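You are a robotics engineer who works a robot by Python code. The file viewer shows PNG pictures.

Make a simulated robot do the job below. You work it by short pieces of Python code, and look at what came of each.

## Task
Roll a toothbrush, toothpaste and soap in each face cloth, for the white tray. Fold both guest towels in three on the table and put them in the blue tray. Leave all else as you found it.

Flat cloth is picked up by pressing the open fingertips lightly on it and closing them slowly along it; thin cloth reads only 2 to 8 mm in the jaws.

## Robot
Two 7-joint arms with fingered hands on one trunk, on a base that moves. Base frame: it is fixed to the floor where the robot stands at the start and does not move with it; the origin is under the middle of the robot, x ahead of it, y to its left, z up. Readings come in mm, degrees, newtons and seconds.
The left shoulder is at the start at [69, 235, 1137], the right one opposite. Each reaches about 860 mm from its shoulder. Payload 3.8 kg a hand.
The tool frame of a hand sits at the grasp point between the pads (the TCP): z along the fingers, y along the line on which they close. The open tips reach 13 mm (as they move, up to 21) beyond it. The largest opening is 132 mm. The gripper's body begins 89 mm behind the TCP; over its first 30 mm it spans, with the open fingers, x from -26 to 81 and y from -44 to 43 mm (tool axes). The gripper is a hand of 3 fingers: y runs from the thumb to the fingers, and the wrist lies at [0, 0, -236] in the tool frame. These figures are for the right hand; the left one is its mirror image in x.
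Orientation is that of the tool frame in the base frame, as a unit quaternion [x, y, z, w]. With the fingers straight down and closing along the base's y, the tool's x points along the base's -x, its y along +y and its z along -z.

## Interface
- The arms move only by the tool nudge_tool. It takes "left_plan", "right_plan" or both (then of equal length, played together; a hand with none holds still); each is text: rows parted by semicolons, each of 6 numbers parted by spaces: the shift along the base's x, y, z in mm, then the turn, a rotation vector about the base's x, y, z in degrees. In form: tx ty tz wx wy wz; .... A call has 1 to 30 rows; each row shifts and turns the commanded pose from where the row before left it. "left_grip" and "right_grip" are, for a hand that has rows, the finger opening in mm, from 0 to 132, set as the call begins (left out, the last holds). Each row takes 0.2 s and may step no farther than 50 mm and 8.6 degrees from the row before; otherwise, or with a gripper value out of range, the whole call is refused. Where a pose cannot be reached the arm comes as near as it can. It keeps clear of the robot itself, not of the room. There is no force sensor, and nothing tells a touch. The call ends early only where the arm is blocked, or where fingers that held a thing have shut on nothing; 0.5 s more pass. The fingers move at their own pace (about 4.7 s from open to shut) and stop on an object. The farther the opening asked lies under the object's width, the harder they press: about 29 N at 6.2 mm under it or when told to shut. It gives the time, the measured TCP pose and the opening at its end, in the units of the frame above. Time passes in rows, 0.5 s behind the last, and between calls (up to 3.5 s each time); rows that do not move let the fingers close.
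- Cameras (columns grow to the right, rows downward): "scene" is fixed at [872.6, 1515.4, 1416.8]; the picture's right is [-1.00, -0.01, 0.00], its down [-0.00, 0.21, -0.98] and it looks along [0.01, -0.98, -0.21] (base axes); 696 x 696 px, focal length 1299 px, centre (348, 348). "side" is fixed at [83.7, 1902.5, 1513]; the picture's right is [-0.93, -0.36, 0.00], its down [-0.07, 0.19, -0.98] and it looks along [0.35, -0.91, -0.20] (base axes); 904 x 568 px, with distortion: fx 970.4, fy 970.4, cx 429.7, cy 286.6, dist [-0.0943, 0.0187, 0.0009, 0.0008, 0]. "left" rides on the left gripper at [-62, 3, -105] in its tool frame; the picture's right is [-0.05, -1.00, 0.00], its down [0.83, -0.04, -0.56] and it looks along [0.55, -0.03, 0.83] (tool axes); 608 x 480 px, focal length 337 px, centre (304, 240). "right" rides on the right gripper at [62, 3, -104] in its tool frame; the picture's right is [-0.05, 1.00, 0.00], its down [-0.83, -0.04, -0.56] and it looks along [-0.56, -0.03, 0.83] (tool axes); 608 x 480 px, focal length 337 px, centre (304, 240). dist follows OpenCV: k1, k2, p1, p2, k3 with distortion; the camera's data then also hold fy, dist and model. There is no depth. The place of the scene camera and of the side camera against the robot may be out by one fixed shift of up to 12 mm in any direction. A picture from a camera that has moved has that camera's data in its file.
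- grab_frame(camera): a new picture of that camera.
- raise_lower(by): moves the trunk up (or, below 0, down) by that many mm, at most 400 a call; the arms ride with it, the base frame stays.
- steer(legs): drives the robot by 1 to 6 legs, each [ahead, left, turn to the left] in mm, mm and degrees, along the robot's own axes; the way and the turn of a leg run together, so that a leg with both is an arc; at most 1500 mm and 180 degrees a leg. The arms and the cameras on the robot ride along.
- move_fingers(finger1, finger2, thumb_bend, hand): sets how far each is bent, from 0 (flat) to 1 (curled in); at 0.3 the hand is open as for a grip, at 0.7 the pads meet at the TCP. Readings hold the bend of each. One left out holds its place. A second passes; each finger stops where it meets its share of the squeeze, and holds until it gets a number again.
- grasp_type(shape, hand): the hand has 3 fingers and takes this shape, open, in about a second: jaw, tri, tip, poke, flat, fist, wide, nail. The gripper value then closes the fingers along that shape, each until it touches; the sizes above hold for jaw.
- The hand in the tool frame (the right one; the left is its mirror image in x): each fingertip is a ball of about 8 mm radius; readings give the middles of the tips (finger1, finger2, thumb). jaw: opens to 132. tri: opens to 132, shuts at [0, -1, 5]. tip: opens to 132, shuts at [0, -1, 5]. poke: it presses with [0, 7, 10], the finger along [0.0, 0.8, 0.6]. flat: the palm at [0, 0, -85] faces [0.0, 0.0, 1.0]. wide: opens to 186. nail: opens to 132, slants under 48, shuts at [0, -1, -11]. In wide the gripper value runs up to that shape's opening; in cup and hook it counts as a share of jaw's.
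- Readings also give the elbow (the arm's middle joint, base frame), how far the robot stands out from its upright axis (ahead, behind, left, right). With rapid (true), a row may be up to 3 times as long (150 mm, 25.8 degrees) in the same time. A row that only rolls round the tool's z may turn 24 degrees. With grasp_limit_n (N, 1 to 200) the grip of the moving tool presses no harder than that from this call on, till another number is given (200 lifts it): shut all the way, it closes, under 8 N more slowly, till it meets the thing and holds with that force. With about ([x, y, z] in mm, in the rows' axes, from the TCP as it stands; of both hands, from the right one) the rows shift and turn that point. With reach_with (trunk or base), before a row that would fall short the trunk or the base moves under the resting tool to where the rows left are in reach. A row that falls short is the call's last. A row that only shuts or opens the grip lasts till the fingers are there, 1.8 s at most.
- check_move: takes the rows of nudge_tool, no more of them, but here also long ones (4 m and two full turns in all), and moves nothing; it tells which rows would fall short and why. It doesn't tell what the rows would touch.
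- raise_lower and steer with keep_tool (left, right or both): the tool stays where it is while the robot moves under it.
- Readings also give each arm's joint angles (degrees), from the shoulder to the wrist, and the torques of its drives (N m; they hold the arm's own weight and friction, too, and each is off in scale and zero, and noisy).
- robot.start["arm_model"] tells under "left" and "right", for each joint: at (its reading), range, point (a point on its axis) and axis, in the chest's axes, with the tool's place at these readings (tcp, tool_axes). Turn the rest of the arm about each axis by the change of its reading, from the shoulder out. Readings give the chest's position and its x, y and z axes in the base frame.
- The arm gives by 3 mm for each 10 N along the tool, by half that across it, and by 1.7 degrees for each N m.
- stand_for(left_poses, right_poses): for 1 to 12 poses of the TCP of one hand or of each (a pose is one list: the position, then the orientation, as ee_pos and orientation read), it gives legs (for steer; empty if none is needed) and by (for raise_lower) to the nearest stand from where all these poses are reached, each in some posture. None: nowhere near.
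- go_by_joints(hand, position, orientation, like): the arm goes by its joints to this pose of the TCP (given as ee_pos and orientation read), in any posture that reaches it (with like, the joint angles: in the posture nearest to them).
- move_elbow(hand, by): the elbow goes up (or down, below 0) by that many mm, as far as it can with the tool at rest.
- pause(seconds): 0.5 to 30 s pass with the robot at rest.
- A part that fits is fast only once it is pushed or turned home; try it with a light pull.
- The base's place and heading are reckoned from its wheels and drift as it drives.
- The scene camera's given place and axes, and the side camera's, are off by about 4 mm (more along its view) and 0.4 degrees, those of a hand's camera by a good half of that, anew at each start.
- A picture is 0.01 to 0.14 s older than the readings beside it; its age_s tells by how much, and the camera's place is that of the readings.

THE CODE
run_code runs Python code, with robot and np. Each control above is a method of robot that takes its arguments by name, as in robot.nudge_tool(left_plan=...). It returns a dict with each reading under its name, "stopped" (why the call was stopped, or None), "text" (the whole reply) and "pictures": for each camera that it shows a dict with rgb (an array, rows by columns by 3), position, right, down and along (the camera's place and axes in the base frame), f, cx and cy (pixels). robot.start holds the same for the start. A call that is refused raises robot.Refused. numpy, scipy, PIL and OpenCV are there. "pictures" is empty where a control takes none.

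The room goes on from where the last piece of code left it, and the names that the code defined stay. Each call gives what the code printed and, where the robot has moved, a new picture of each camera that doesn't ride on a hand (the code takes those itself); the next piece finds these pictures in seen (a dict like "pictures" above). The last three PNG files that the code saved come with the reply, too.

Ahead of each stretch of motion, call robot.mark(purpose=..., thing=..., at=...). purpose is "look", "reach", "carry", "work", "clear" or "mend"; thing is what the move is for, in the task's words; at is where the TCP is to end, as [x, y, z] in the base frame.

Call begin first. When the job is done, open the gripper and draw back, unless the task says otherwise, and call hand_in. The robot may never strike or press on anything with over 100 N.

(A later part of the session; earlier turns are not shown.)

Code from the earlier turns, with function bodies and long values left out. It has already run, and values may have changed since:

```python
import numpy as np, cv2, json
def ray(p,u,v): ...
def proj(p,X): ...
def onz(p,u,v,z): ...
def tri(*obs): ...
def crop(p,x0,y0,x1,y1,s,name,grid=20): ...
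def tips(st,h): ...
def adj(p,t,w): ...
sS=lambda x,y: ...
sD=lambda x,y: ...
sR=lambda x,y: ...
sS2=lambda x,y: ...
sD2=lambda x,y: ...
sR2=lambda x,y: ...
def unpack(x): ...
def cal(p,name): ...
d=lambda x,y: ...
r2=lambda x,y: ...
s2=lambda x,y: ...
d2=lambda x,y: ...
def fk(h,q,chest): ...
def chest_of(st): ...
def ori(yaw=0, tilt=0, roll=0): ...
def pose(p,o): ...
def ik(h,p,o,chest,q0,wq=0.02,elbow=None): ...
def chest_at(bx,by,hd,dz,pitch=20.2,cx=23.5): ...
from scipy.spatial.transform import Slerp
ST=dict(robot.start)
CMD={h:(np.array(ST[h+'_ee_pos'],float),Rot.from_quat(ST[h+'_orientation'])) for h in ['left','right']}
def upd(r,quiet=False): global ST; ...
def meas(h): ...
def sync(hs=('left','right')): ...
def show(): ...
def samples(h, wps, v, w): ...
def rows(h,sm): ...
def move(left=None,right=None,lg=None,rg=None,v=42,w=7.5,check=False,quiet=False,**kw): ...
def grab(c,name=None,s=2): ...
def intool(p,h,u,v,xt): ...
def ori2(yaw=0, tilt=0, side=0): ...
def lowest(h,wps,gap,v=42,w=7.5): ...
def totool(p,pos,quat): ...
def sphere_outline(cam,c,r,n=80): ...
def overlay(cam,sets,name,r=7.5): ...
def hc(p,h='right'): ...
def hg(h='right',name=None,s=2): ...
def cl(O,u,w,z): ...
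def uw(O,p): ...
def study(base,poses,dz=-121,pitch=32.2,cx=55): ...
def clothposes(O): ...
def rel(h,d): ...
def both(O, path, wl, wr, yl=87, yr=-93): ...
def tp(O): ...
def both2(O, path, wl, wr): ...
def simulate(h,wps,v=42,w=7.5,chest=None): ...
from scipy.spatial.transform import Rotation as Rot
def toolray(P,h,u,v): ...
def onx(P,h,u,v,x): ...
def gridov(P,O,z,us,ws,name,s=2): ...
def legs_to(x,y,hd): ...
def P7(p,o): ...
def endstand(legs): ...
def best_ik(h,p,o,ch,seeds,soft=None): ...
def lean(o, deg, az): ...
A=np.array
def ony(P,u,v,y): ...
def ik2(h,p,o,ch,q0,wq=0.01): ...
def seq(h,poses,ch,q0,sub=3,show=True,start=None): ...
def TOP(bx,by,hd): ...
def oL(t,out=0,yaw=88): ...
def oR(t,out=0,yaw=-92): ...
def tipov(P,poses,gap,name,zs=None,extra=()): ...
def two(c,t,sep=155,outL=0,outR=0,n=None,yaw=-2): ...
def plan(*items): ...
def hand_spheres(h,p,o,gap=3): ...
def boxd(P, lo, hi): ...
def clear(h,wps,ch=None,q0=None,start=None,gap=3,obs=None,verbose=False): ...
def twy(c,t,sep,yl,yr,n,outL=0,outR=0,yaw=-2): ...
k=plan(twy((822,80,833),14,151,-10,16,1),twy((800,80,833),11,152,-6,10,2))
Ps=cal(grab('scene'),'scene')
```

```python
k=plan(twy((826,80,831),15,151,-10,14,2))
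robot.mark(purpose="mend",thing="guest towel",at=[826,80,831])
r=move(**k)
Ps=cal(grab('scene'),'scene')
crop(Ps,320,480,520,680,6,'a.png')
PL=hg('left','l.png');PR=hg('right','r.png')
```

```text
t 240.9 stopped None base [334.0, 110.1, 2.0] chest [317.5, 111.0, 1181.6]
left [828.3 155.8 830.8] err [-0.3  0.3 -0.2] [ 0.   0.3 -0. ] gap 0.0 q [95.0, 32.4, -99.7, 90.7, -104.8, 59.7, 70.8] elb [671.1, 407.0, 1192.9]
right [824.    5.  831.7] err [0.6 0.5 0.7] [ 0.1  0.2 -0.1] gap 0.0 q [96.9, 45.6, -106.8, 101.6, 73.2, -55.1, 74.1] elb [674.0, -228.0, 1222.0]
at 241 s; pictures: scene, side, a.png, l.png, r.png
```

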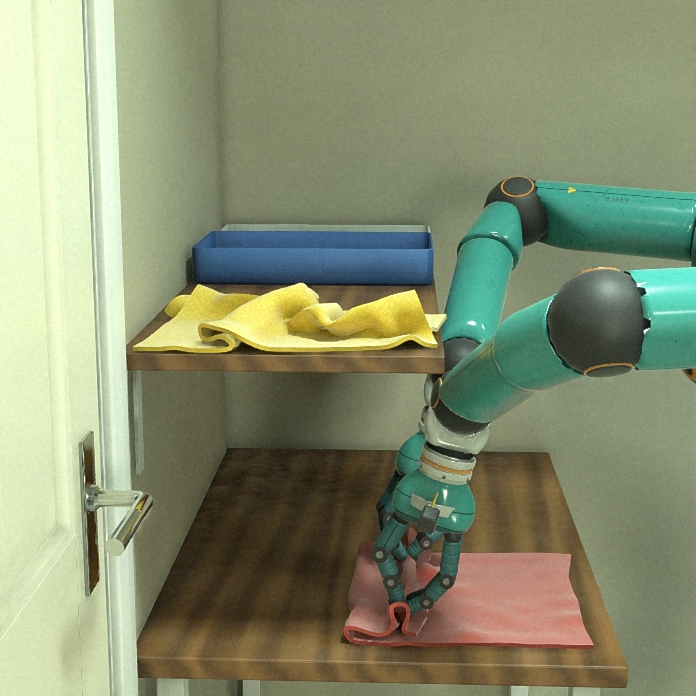

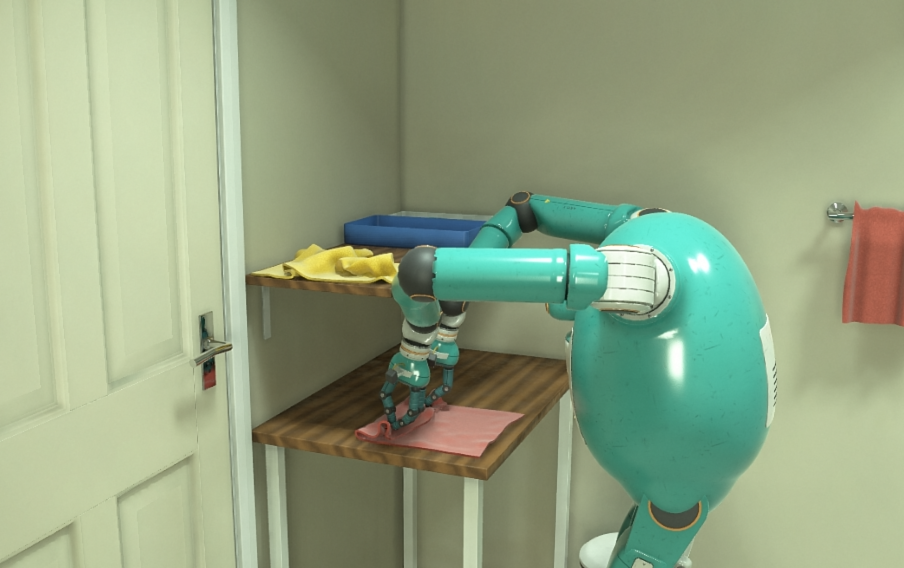

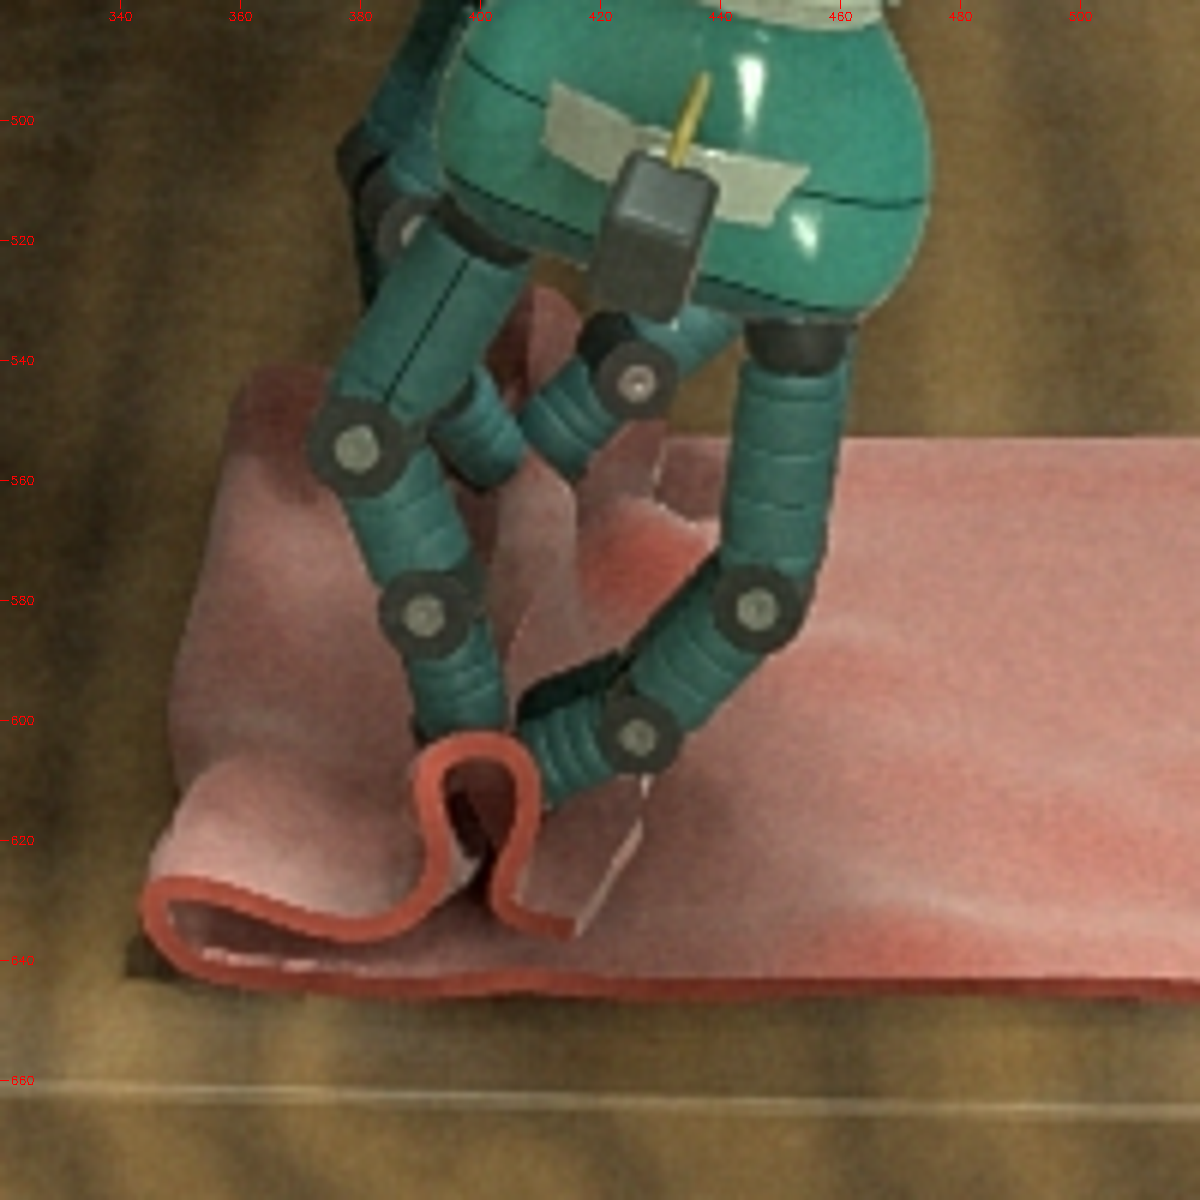

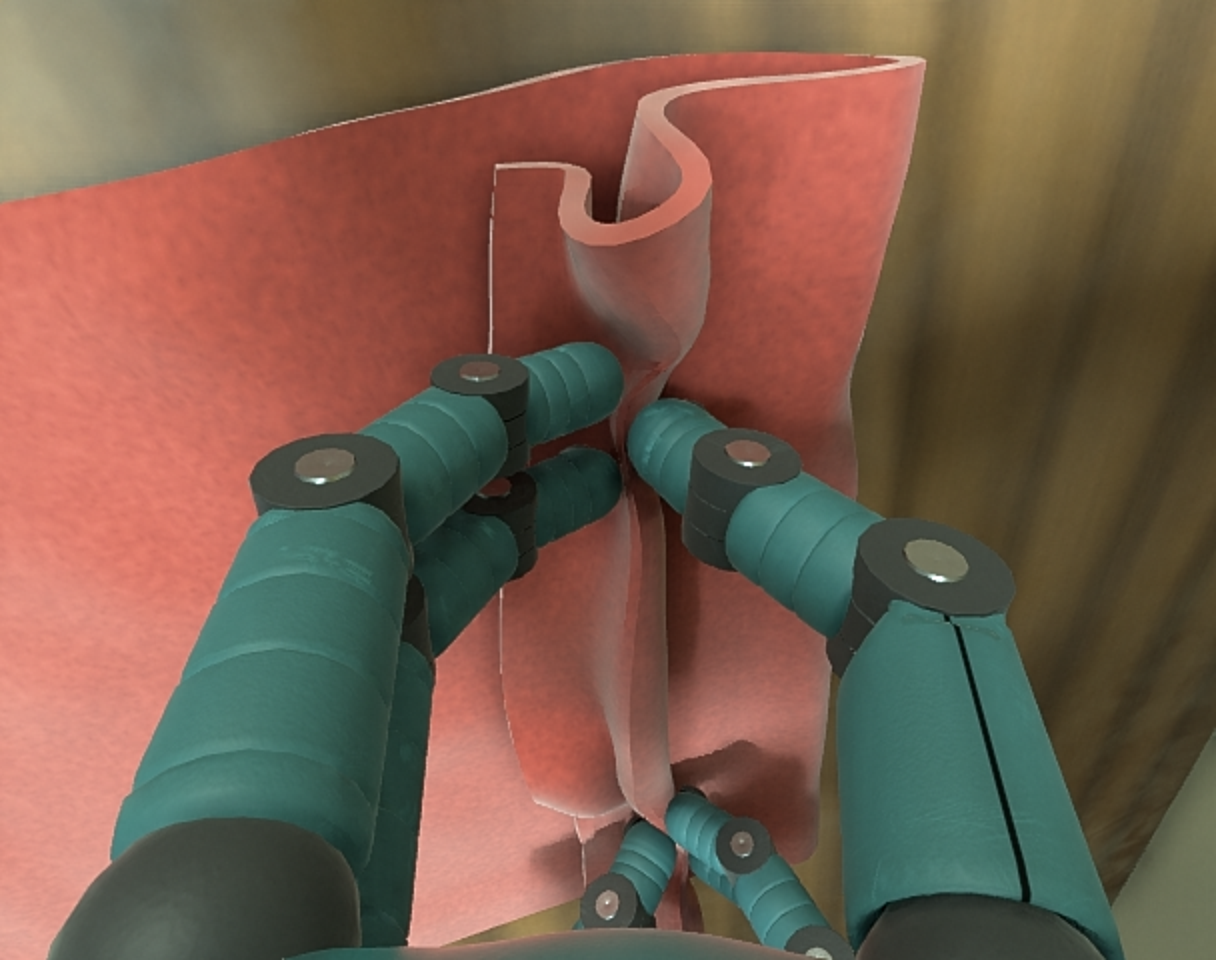

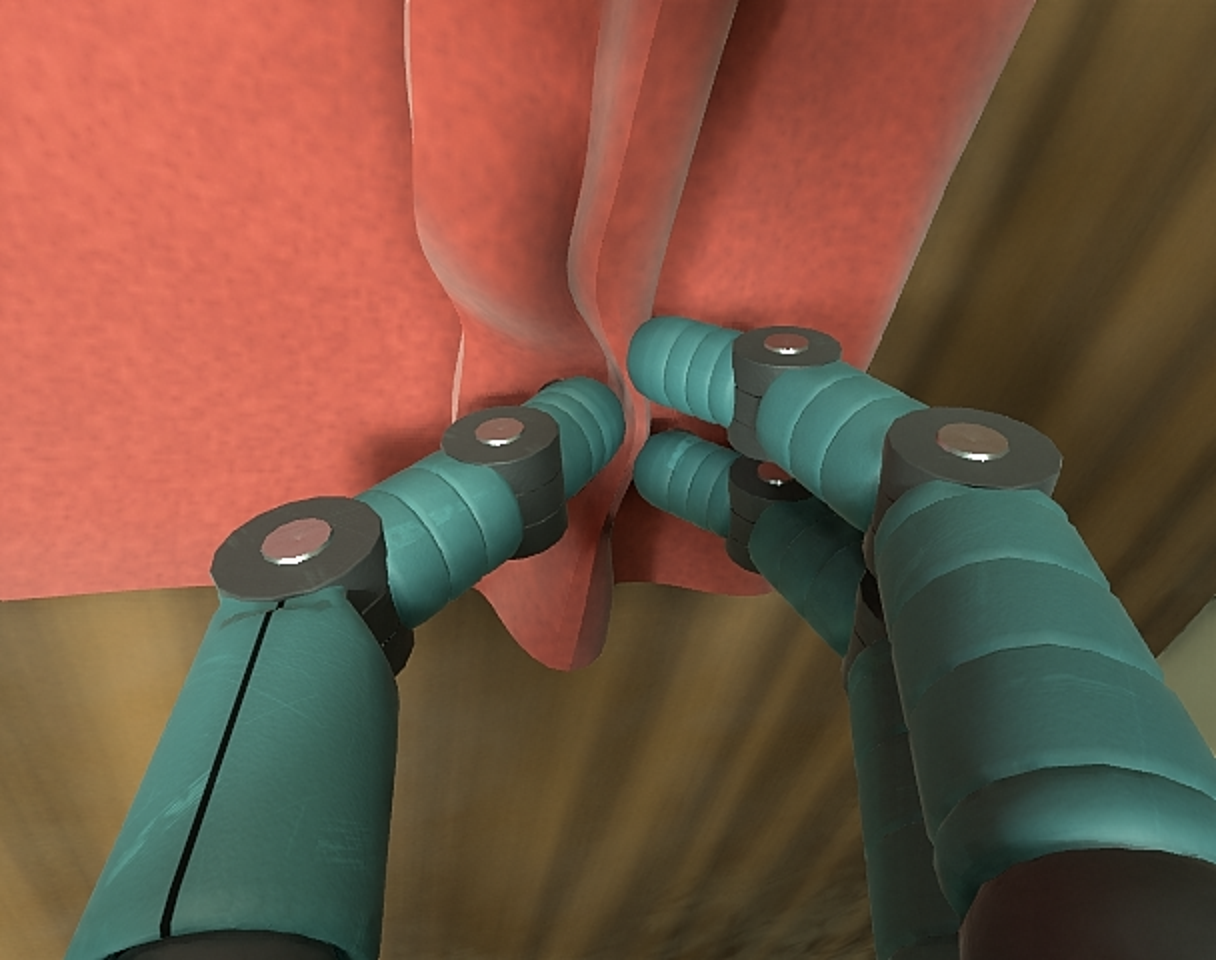

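```python
robot.mark(purpose="work",thing="guest towel",at=[826,80,825])
k=plan(twy((826,80,831),15,151,-10,14,1),twy((827,80,825),15,156,-6,8,2),twy((827,80,825),15,156,-6,8,1))
r=move(**k,lg=22,rg=22)
for h in ('left','right'): print(h,np.round(tips(ST,h),1))
Ps=cal(grab('scene'),'scene')
crop(Ps,320,480,520,680,6,'a.png')
PL=hg('left','l.png');PR=hg('right','r.png')
```

```text
t 242.5 stopped None base [334.0, 110.1, 2.0] chest [317.5, 110.9, 1181.6]
left [829.5 157.8 825.2] err [-0.2 -0.2  0.2] [-0.1  0.3 -0.3] gap 22.1 q [94.1, 32.5, -99.6, 90.4, -105.7, 59.5, 74.4] elb [671.0, 409.1, 1188.0]
right [824.9   3.  825.7] err [0.6 1.  0.7] [-0.1  0.2  0.3] gap 22.4 q [95.7, 45.5, -106.2, 100.8, 72.6, -55.3, 79.1] elb [673.9, -229.0, 1216.2]
left [[814.7 172.1 815.7]
 [811.3 149.1 814.8]
 [850.2 154.6 826.2]]
right [[842.4  16.8 825.7]
 [845.6  -6.6 826.2]
 [807.1   1.  816.8]]
at 243 s; pictures: scene, side, a.png, l.png, r.png
```

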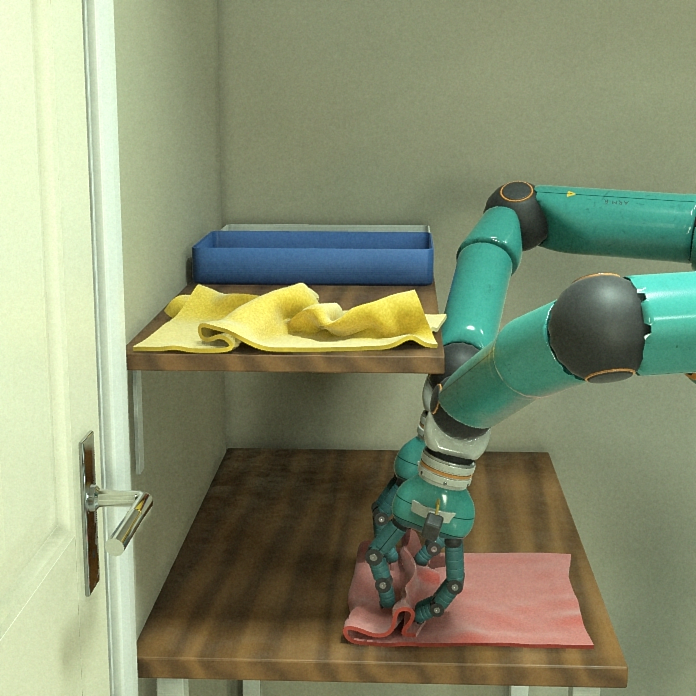

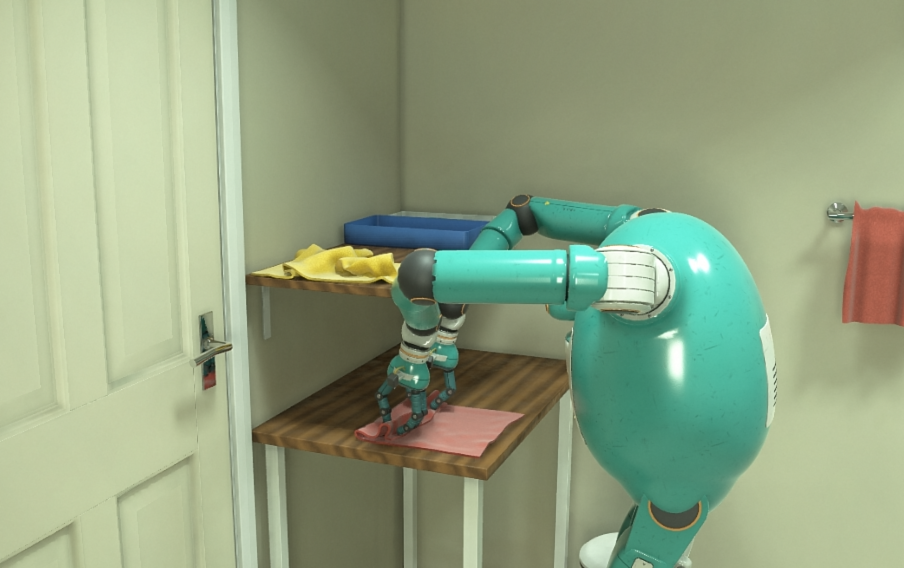

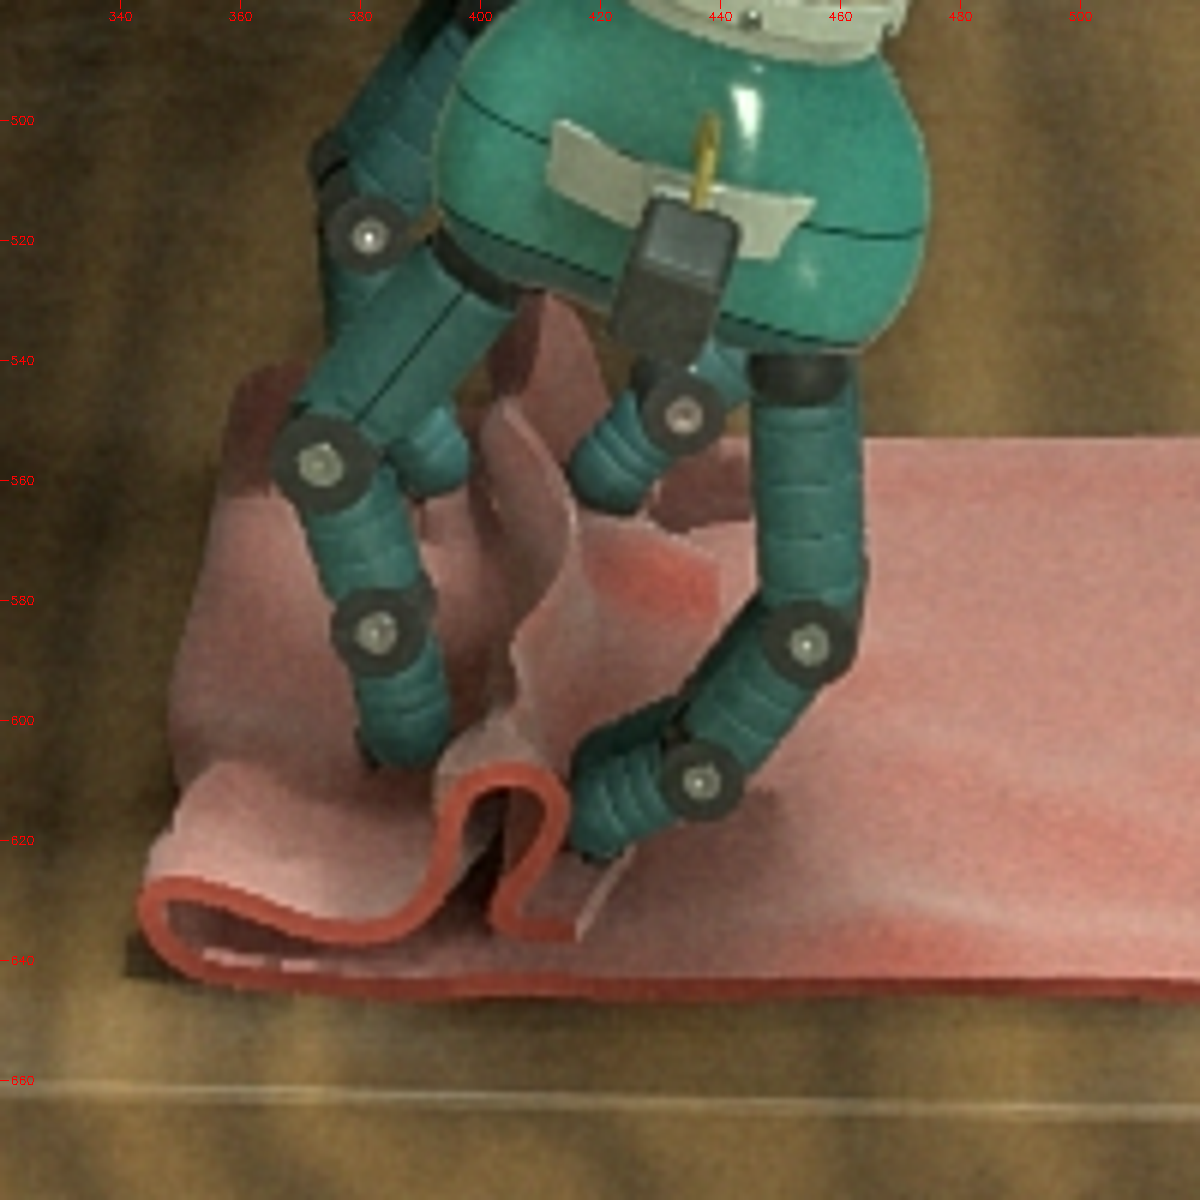

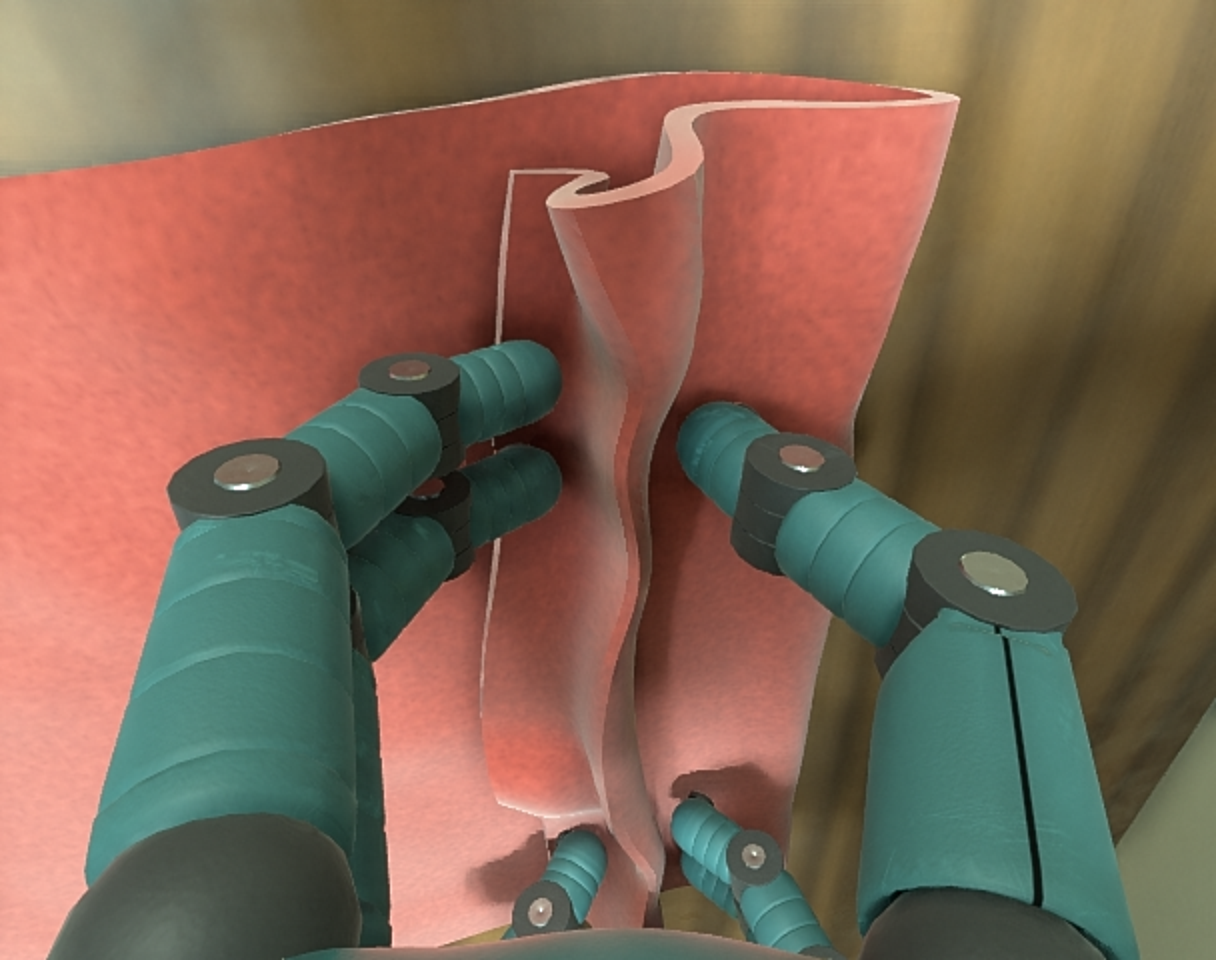

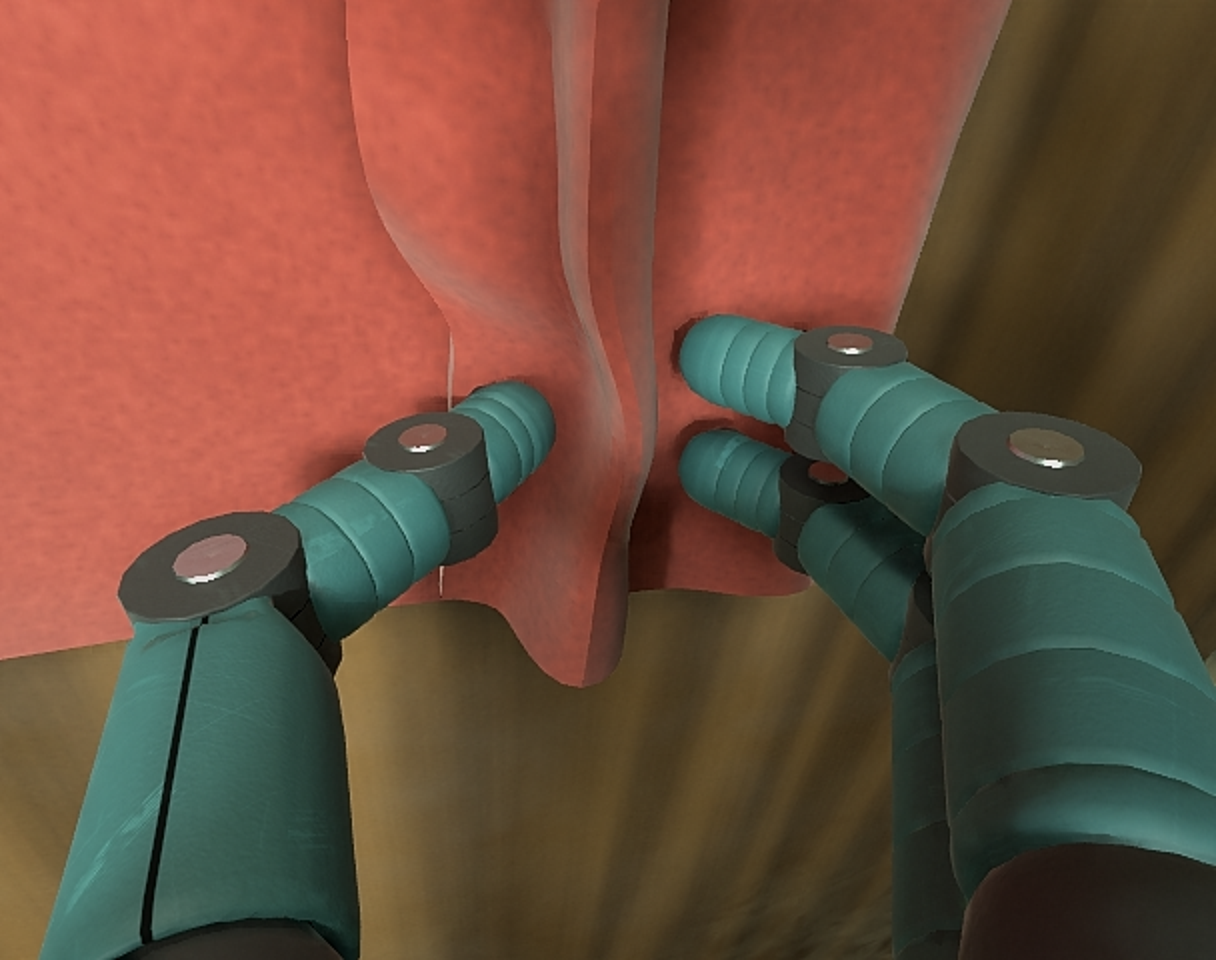

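```python
pl,ol=CMD['left'];pr,orr=CMD['right']
r=move(left=[(pl+[2,0,-2.5],ol,1)],right=[(pr+[3,-2,-4],orr,1)])
for h in ('left','right'): print(h,np.round(tips(ST,h),1))
print(ST['left_joint torques'],ST['right_joint torques'])
```

```text
t 243.1 stopped None base [334.0, 110.1, 2.0] chest [317.0, 111.2, 1181.9]
left [830.2 157.8 823.3] err [-1.5 -0.2  0.8] [ 0.   0.4 -0.3] gap 22.3 q [93.9, 32.2, -99.6, 89.7, -105.5, 59.3, 73.9] elb [671.0, 407.8, 1187.1]
right [826.5   1.4 823.3] err [-0.8  1.4  2.3] [-0.1  0.4  0.4] gap 21.9 q [95.3, 45.4, -106.2, 100.2, 72.6, -55.0, 78.4] elb [674.0, -230.1, 1214.1]
left [[815.4 172.1 813.8]
 [812.  149.1 813. ]
 [850.9 154.6 824.3]]
right [[844.   15.2 823.3]
 [847.3  -8.1 823.7]
 [809.3  -1.4 814.8]]
[15.13, 4.86, 6.05, -0.22, -0.12, -0.23, -0.1] [15.84, 2.91, 4.82, -1.39, -0.39, 0.13, 0.03]
at 243 s; pictures: scene, side
```

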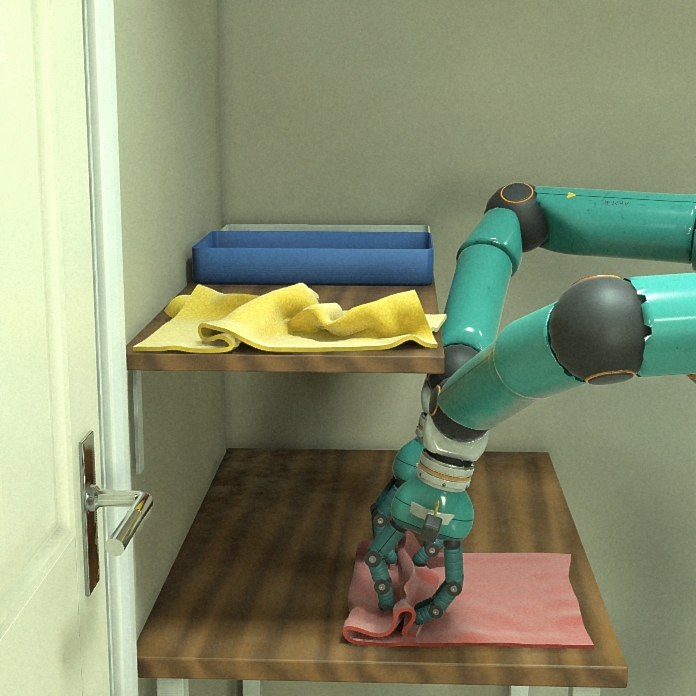

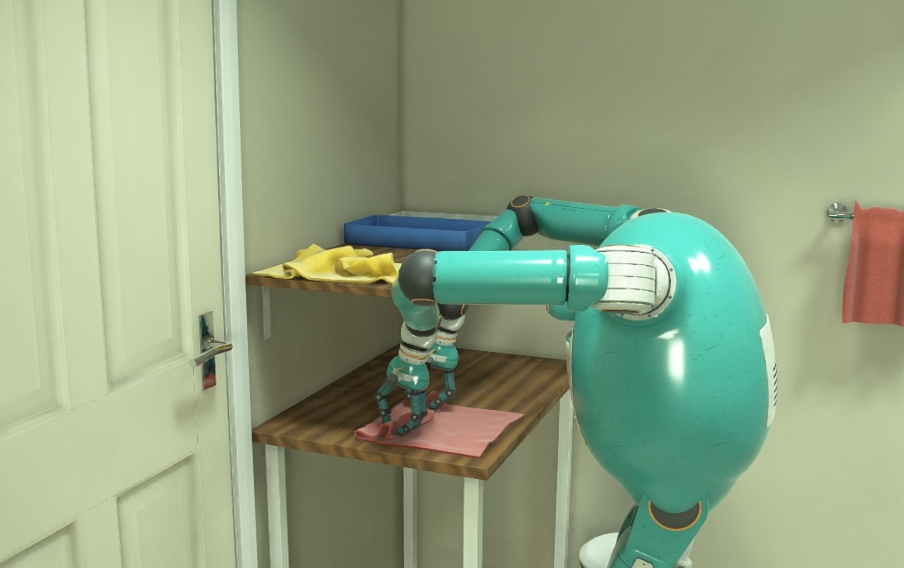

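```python
def stroke(h,dx,g0,g1,dt,n,dz=0,dy=0):
    p,o=CMD[h]; sgn=1 if (o.apply([0,1,0])[0]<0) else -1
    def near(o,g): return o.apply([0,sgn*(g/2+8),5])
    n0=p+near(o,g0); out=[]
    for k in range(1,n+1):
        g=min(g1,g0+28*(0.15+0.2*k)); f=k/n
        ok=lean(o,dt*f,178)
        q=n0+[dx*f,dy*f,dz*f]
        out.append((q-near(ok,g),ok,1))
    return out
wl=stroke('left',-36,22,58,-3,6,dz=-0.3);wr=stroke('right',-36,22,58,-3,6,dz=0.4)
for h,w in (('left',wl),('right',wr)): clear(h,w[-1:],gap=58)
robot.mark(purpose="work",thing="guest towel",at=list(np.round((wl[-1][0]+wr[-1][0])/2)))
r=move(left=wl,right=wr,lg=58,rg=58)
for h in ('left','right'): print(h,np.round(tips(ST,h),1))
Ps=cal(grab('scene'),'scene')
crop(Ps,320,480,620,680,4,'a.png')
PL=hg('left','l.png');PR=hg('right','r.png')
```

```text
l [814. 155. 825.] step 18/3.0 e 0.0 m 48 [  94.   32.  -99.   91. -103.   61.   74.] el [ 670.  408. 1189.] {'shelf': 22, 'table': 3}
  r [809.   2. 824.] step 18/3.0 e 0.0 m 41 [  95.   46. -106.  102.   75.  -56.   78.] el [ 672. -233. 1216.] {'shelf': 16, 'table': 3}
t 244.9 stopped None base [334.0, 110.1, 2.0] chest [317.4, 111.2, 1181.8]
left [813.8 155.2 826.7] err [ 0.2 -0.2  1.7] [ 0.2  0.  -0.1] gap 59.3 q [94.2, 32.4, -98.8, 91.2, -102.7, 61.2, 73.7] elb [671.1, 408.1, 1188.9]
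right [809.9   3.3 826.6] err [0.6 1.4 2.4] [-0.1  0.1  0.3] gap 60.4 q [95.5, 46.1, -105.5, 102.0, 75.5, -56.3, 77.6] elb [672.9, -231.9, 1216.0]
left [[779.1 171.9 813.3]
 [775.  149.7 813.6]
 [851.6 149.4 830.8]]
right [[845.   19.  829.1]
 [847.8  -4.1 828.9]
 [771.5  -2.2 814.6]]
at 245 s; pictures: scene, side, a.png, l.png, r.png
```

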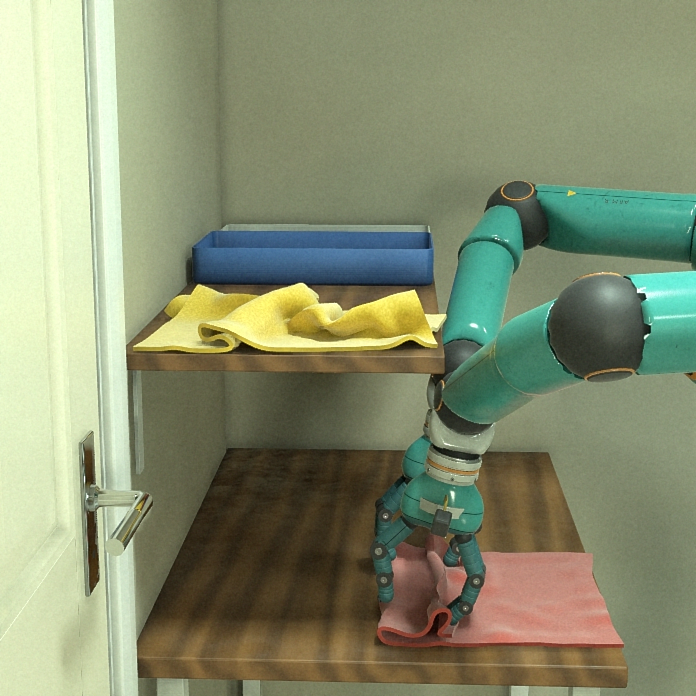

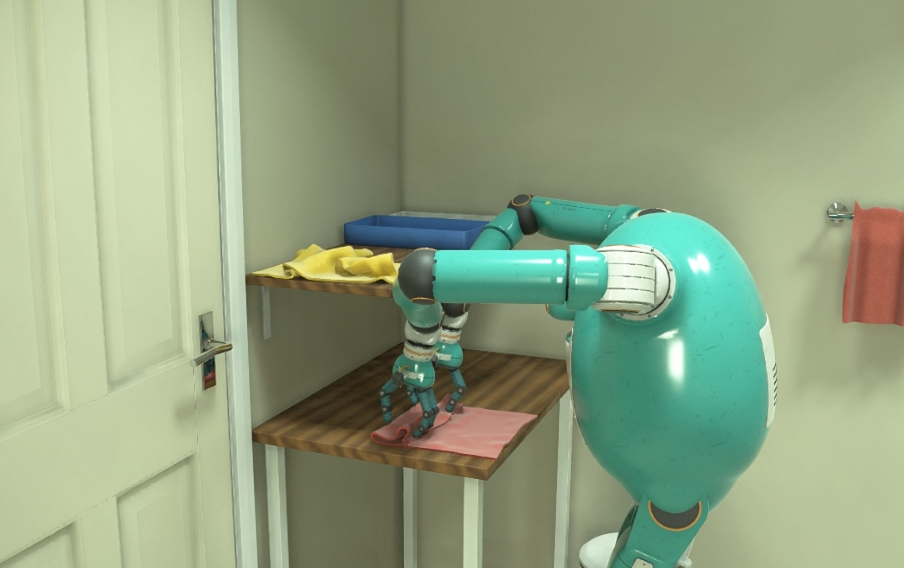

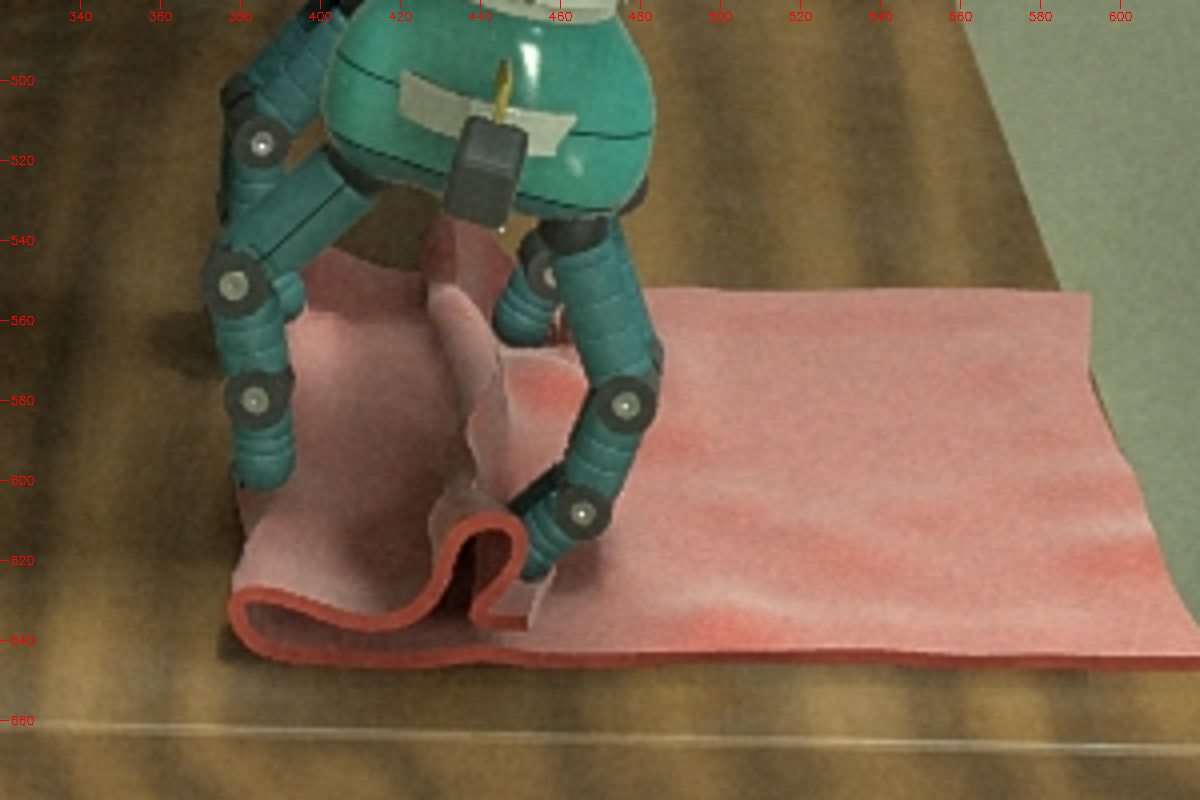

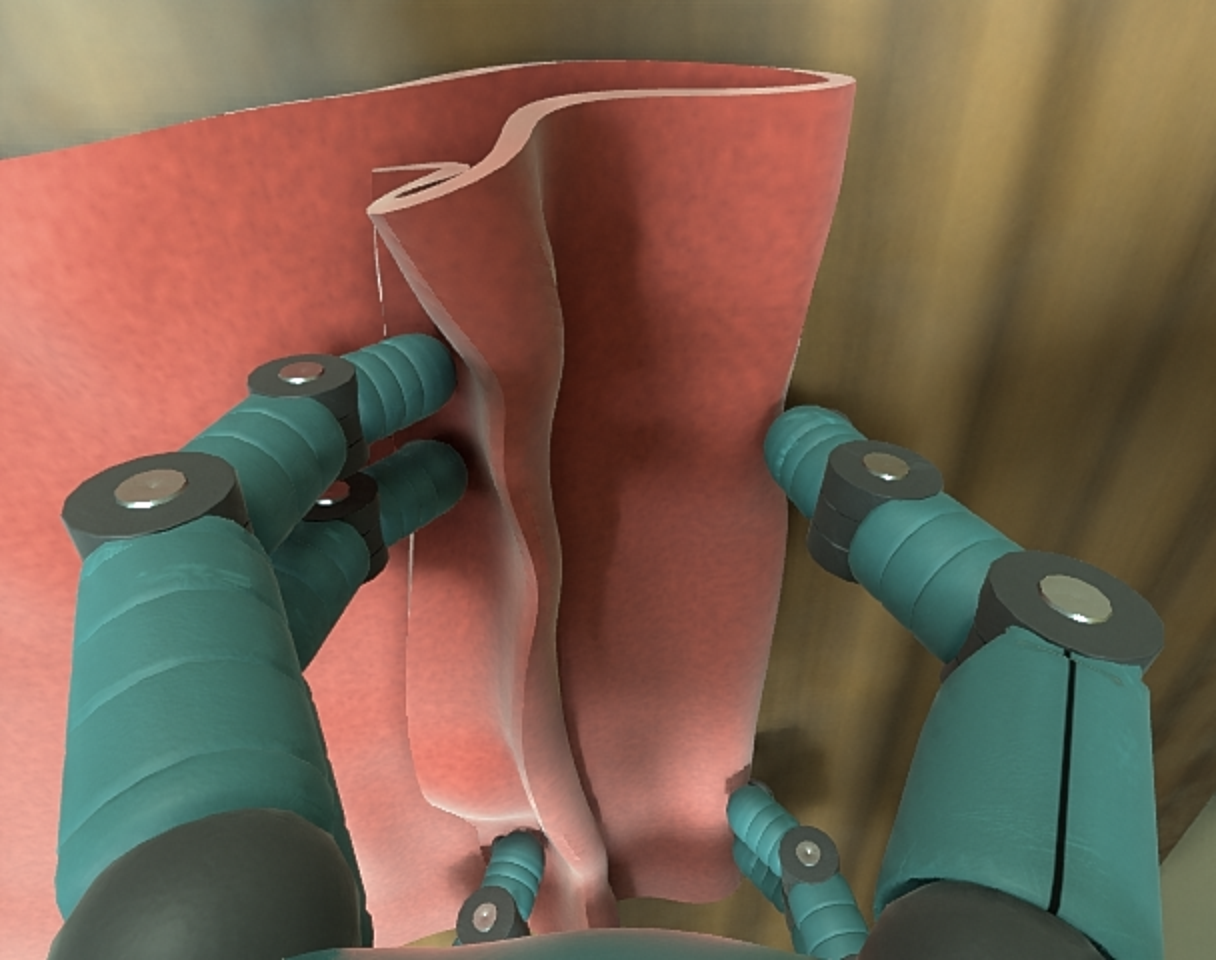

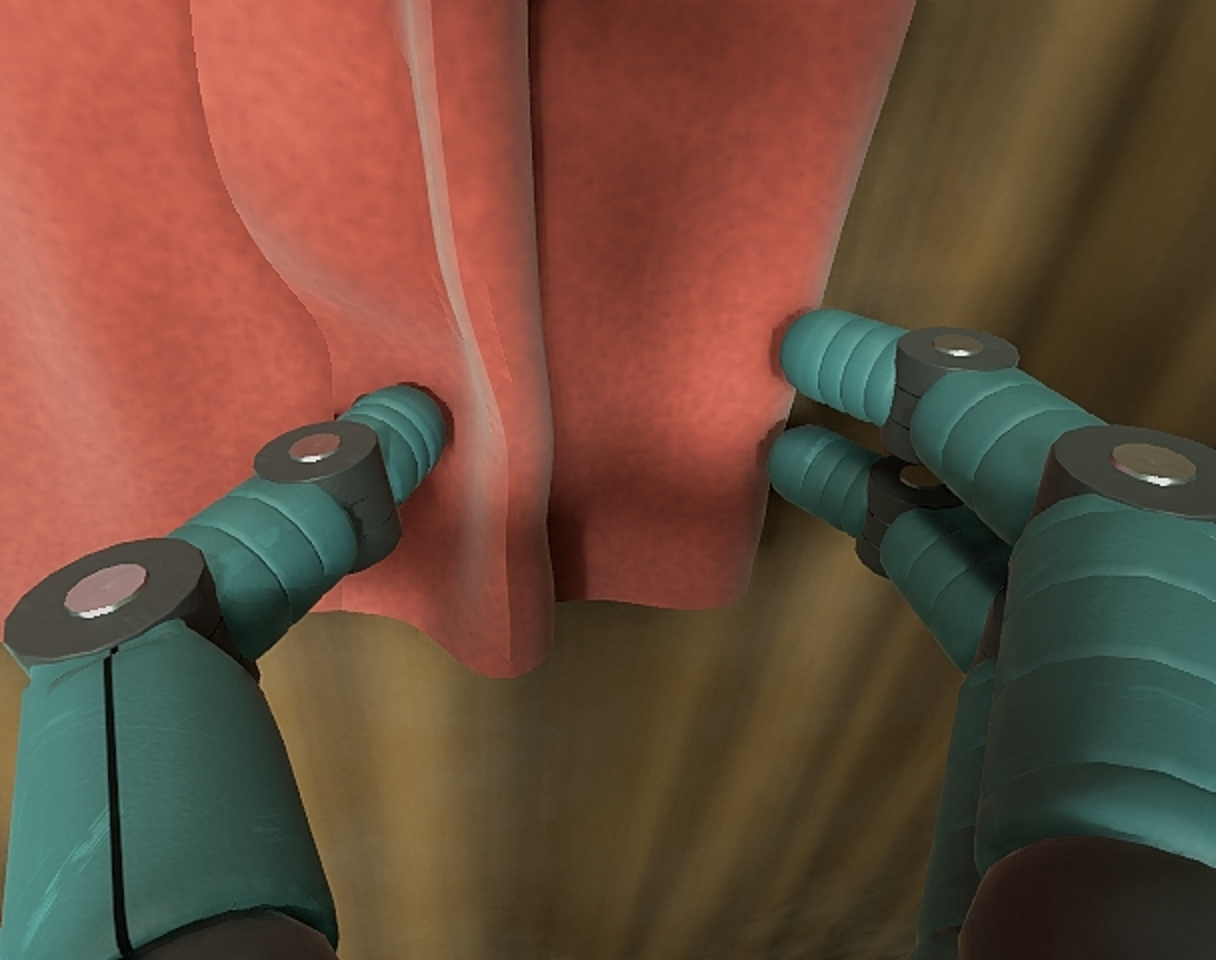

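```python
print('near edge',[np.round(onz(Ps,*uv,805)) for uv in [(593,553),(592,572),(603,597),(612,625),(623,643)]])
print('apex',np.round(ony(Ps,377,633,215)),[np.round(onz(PL,*uv,815)) for uv in [(427,40),(395,195),(378,370),(369,440)]],[np.round(onz(PR,*uv,815)) for uv in [(456,3),(410,152),(374,295)]])
print('hem',[np.round(onz(PL,*uv,809)) for uv in [(186,86),(192,165),(206,275),(205,370),(214,400)]],[np.round(onz(PR,*uv,809)) for uv in [(96,3),(110,85),(162,165),(166,205),(168,304)]])
print('ruck far base',[np.round(onz(PL,*uv,812)) for uv in [(270,70),(281,170),(279,280),(285,370),(302,430)]],[np.round(onz(PR,*uv,812)) for uv in [(265,3),(272,180),(274,260),(277,300)]])
```

```text
near edge [array([586., -50., 805.]), array([598.,  14., 805.]), array([598.,  92., 805.]), array([602., 170., 805.]), array([599., 217., 805.])]
apex [865. 215. 814.] [array([862., 211., 815.]), array([855., 155., 815.]), array([851.,  35., 815.]), array([847., -50., 815.])] [array([853.,  69., 815.]), array([850.,  22., 815.]), array([849., -52., 815.])]
hem [array([781., 206., 809.]), array([776., 180., 809.]), array([768., 129., 809.]), array([752.,  65., 809.]), array([750.,  37., 809.])] [array([750.,  62., 809.]), array([749.,  42., 809.]), array([759.,  16., 809.]), array([758.,   1., 809.]), array([751., -50., 809.])]
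ruck far base [array([809., 208., 812.]), array([808., 173., 812.]), array([800., 120., 812.]), array([795.,  53., 812.]), array([798., -17., 812.])] [array([795.,  65., 812.]), array([797.,  11., 812.]), array([798., -27., 812.]), array([800., -52., 812.])]
at 245 s; pictures: none, as the robot has not moved
```

```python
print(ST['left_fingertips'],ST['right_fingertips'])
from scipy.optimize import brentq
ZT={'left':(5.0,5.6,4.7),'right':(5.4,5.6,4.3)}
def tipm(h,g):
    sx=1 if h=='right' else -1; z=ZT[h]
    return np.array([[12*sx,g/2+8,z[0]],[-12*sx,g/2+8,z[1]],[0,-g/2-8.5,z[2]]])
def level(h,g,out,yaw,dz=0):
    # tilt for which the lowest far tip is dz above the lowest near tip
    f=oL if h=='left' else oR
    def F(t):
        w=f(t,out,yaw).apply(tipm(h,g)); nr=w[w[:,0]<0]; fr=w[w[:,0]>0]
        return fr[:,2].min()-nr[:,2].min()-dz
    t=brentq(F,-15,40); o=f(t,out,yaw); w=o.apply(tipm(h,g)); nr=w[w[:,0]<0]
    return t,o,A([nr[:,0].mean(),nr[:,1].mean(),nr[:,2].min()])
for h,out,yaw,g,nt in (('left',0,82,27,[757,161,811.3]),('right',14,-84,24,[751,-2,812.3])):
    t,o,n=level(h,g,out,yaw); p=A(nt)-n; print(h,t,p)
    t2,o2,n2=level(h,g+42,out,yaw); p2=A([p[0],p[1],nt[2]-n2[2]])
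    clear(h,[(p,o,4),(p2,o2,3)],gap=g)
```

```text
[[-11.4, 38.7, 5.8], [11.2, 39.5, 4.8], [0.4, -38.3, 3.8]] [[11.7, 36.4, 4.7], [-11.5, 36.5, 5.6], [-1.0, -40.4, 3.9]]
left -1.1582156194161763 [778.4 158.  816.4]
  l [778. 158. 816.] step 9/3.3 e 0.0 m 49 [ 92.  31. -96.  86. -89.  66.  63.] el [ 670.  407. 1174.] {'shelf': 13, 'table': 2}
  l [778. 158. 816.] step 0/0.2 e 0.0 m 49 [ 92.  32. -96.  87. -90.  66.  64.] el [ 670.  407. 1175.] {'shelf': 14, 'table': 2}
right 4.279080783684984 [771.   -0.9 818.5]
  r [771.  -1. 818.] step 10/4.1 e 0.0 m 37 [  89.   56. -102.  107.   85.  -45.   65.] el [ 646. -290. 1202.] {'shelf': 18, 'table': 3}
  r [771.  -1. 819.] step 0/1.0 e 0.0 m 40 [  89.   55. -101.  104.   91.  -46.   60.] el [ 648. -287. 1199.] {'shelf': 20, 'table': 3}
at 245 s; pictures: none, as the robot has not moved
```

```python
def nearoff(h,o,g):
    w=o.apply(tipm(h,g)); nr=w[w[:,0]<0]; return A([nr[:,0].mean(),nr[:,1].mean(),nr[:,2].min()])
W={}
for h,out,yaw,g1,nt in (('left',0,82,27,[757,161,810.8]),('right',14,-84,24,[751,-2,811.3])):
    p0,o0=CMD[h]; g0=ST[h+'_finger_gap']; n0=p0+nearoff(h,o0,g0); t,o1,_=level(h,g1,out,yaw)
    sl=Slerp([0,1],Rot.concatenate([o0,o1])); w=[]
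    for k,f in enumerate([.14,.3,.46,.62,.78,.9,1],1):
        g=max(g1,g0-28*(0.15+0.2*k)); o=sl(f); q=n0+(A(nt)-n0)*min(1,k/6); q[2]=n0[2] if k<7 else nt[2]
        w.append((q-nearoff(h,o,g),o,1))
    W[h]=w; clear(h,w,gap=40)
robot.mark(purpose="mend",thing="guest towel",at=[775,80,817])
r=move(left=W['left'],right=W['right'],lg=27,rg=24,grasp_limit_n=200)
for h in ('left','right'): print(h,np.round(tips(ST,h),1))
Ps=cal(grab('scene'),'scene')
crop(Ps,360,480,660,680,4,'a.png')
PL=hg('left','l.png');PR=hg('right','r.png')
```

```text
l [806. 156. 823.] step 8/1.8 e 0.0 m 48 [  94.   33.  -99.   91. -101.   61.   73.] el [ 670.  409. 1187.] {'shelf': 23, 'table': 4}
  l [800. 157. 821.] step 6/2.1 e 0.0 m 49 [ 93.  32. -98.  91. -99.  62.  71.] el [ 670.  409. 1185.] {'shelf': 21, 'table': 3}
  l [794. 157. 820.] step 6/2.1 e 0.0 m 49 [ 93.  32. -98.  90. -97.  63.  70.] el [ 670.  409. 1183.] {'shelf': 20, 'table': 3}
  l [788. 157. 819.] step 6/2.1 e 0.0 m 50 [ 93.  32. -97.  89. -94.  64.  68.] el [ 670.  409. 1181.] {'shelf': 18, 'table': 3}
  l [782. 158. 818.] step 6/2.1 e 0.0 m 50 [ 92.  32. -97.  89. -92.  65.  66.] el [ 670.  409. 1179.] {'shelf': 17, 'table': 3}
  l [778. 158. 817.] step 3/1.6 e 0.0 m 49 [ 92.  32. -96.  88. -91.  66.  65.] el [ 670.  408. 1177.] {'shelf': 16, 'table': 3}
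  l [778. 158. 816.] step 1/1.3 e 0.0 m 49 [ 92.  31. -96.  86. -89.  66.  63.] el [ 670.  406. 1174.] {'shelf': 13, 'table': 1}
  r [801.   1. 823.] step 8/2.3 e 0.0 m 40 [  94.   48. -105.  104.   76.  -54.   77.] el [ 669. -243. 1214.] {'shelf': 19, 'table': 3}
  r [795.   1. 822.] step 6/2.6 e 0.0 m 39 [  94.   50. -105.  105.   77.  -52.   76.] el [ 665. -252. 1212.] {'shelf': 21, 'table': 3}
  r [789.   0. 821.] step 6/2.6 e 0.0 m 39 [  93.   51. -104.  105.   78.  -51.   74.] el [ 661. -262. 1210.] {'shelf': 23, 'table': 2}
  r [783.  -0. 820.] step 6/2.6 e 0.0 m 38 [  92.   53. -104.  106.   80.  -49.   72.] el [ 656. -271. 1208.] {'shelf': 25, 'table': 2}
  r [776.  -1. 819.] step 6/2.6 e 0.0 m 37 [  91.   54. -103.  107.   82.  -47.   69.] el [ 652. -279. 1206.] {'shelf': 27, 'table': 2}
  r [771.  -1. 818.] step 6/1.9 e 0.0 m 37 [  90.   55. -103.  107.   83.  -46.   68.] el [ 648. -286. 1204.] {'shelf': 29, 'table': 2}
  r [771.  -1. 817.] step 1/1.6 e 0.0 m 38 [  89.   56. -102.  106.   85.  -45.   65.] el [ 646. -289. 1202.] {'shelf': 28, 'table': 1}
t 246.8 stopped None base [334.0, 110.1, 2.0] chest [317.7, 111.1, 1181.6]
left [779.1 157.1 818.2] err [ 0.7 -0.9  2.3] [ 0.1 -0.1 -0.1] gap 26.9 q [92.6, 31.3, -96.9, 86.3, -88.3, 65.8, 63.2] elb [670.9, 404.0, 1177.9]
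right [772.   -0.4 820.4] err [1.  0.5 2.9] [0.2 0.1 0. ] gap 23.8 q [89.8, 56.0, -102.7, 106.4, 85.9, -44.3, 64.6] elb [647.0, -288.9, 1204.9]
left [[759.4 172.2 813.4]
 [755.9 148.5 813.6]
 [800.3 153.6 814.6]]
right [[790.7  14.5 819.8]
 [792.8  -8.4 815.5]
 [752.4  -1.3 814.2]]
at 247 s; pictures: scene, side, a.png, l.png, r.png
```

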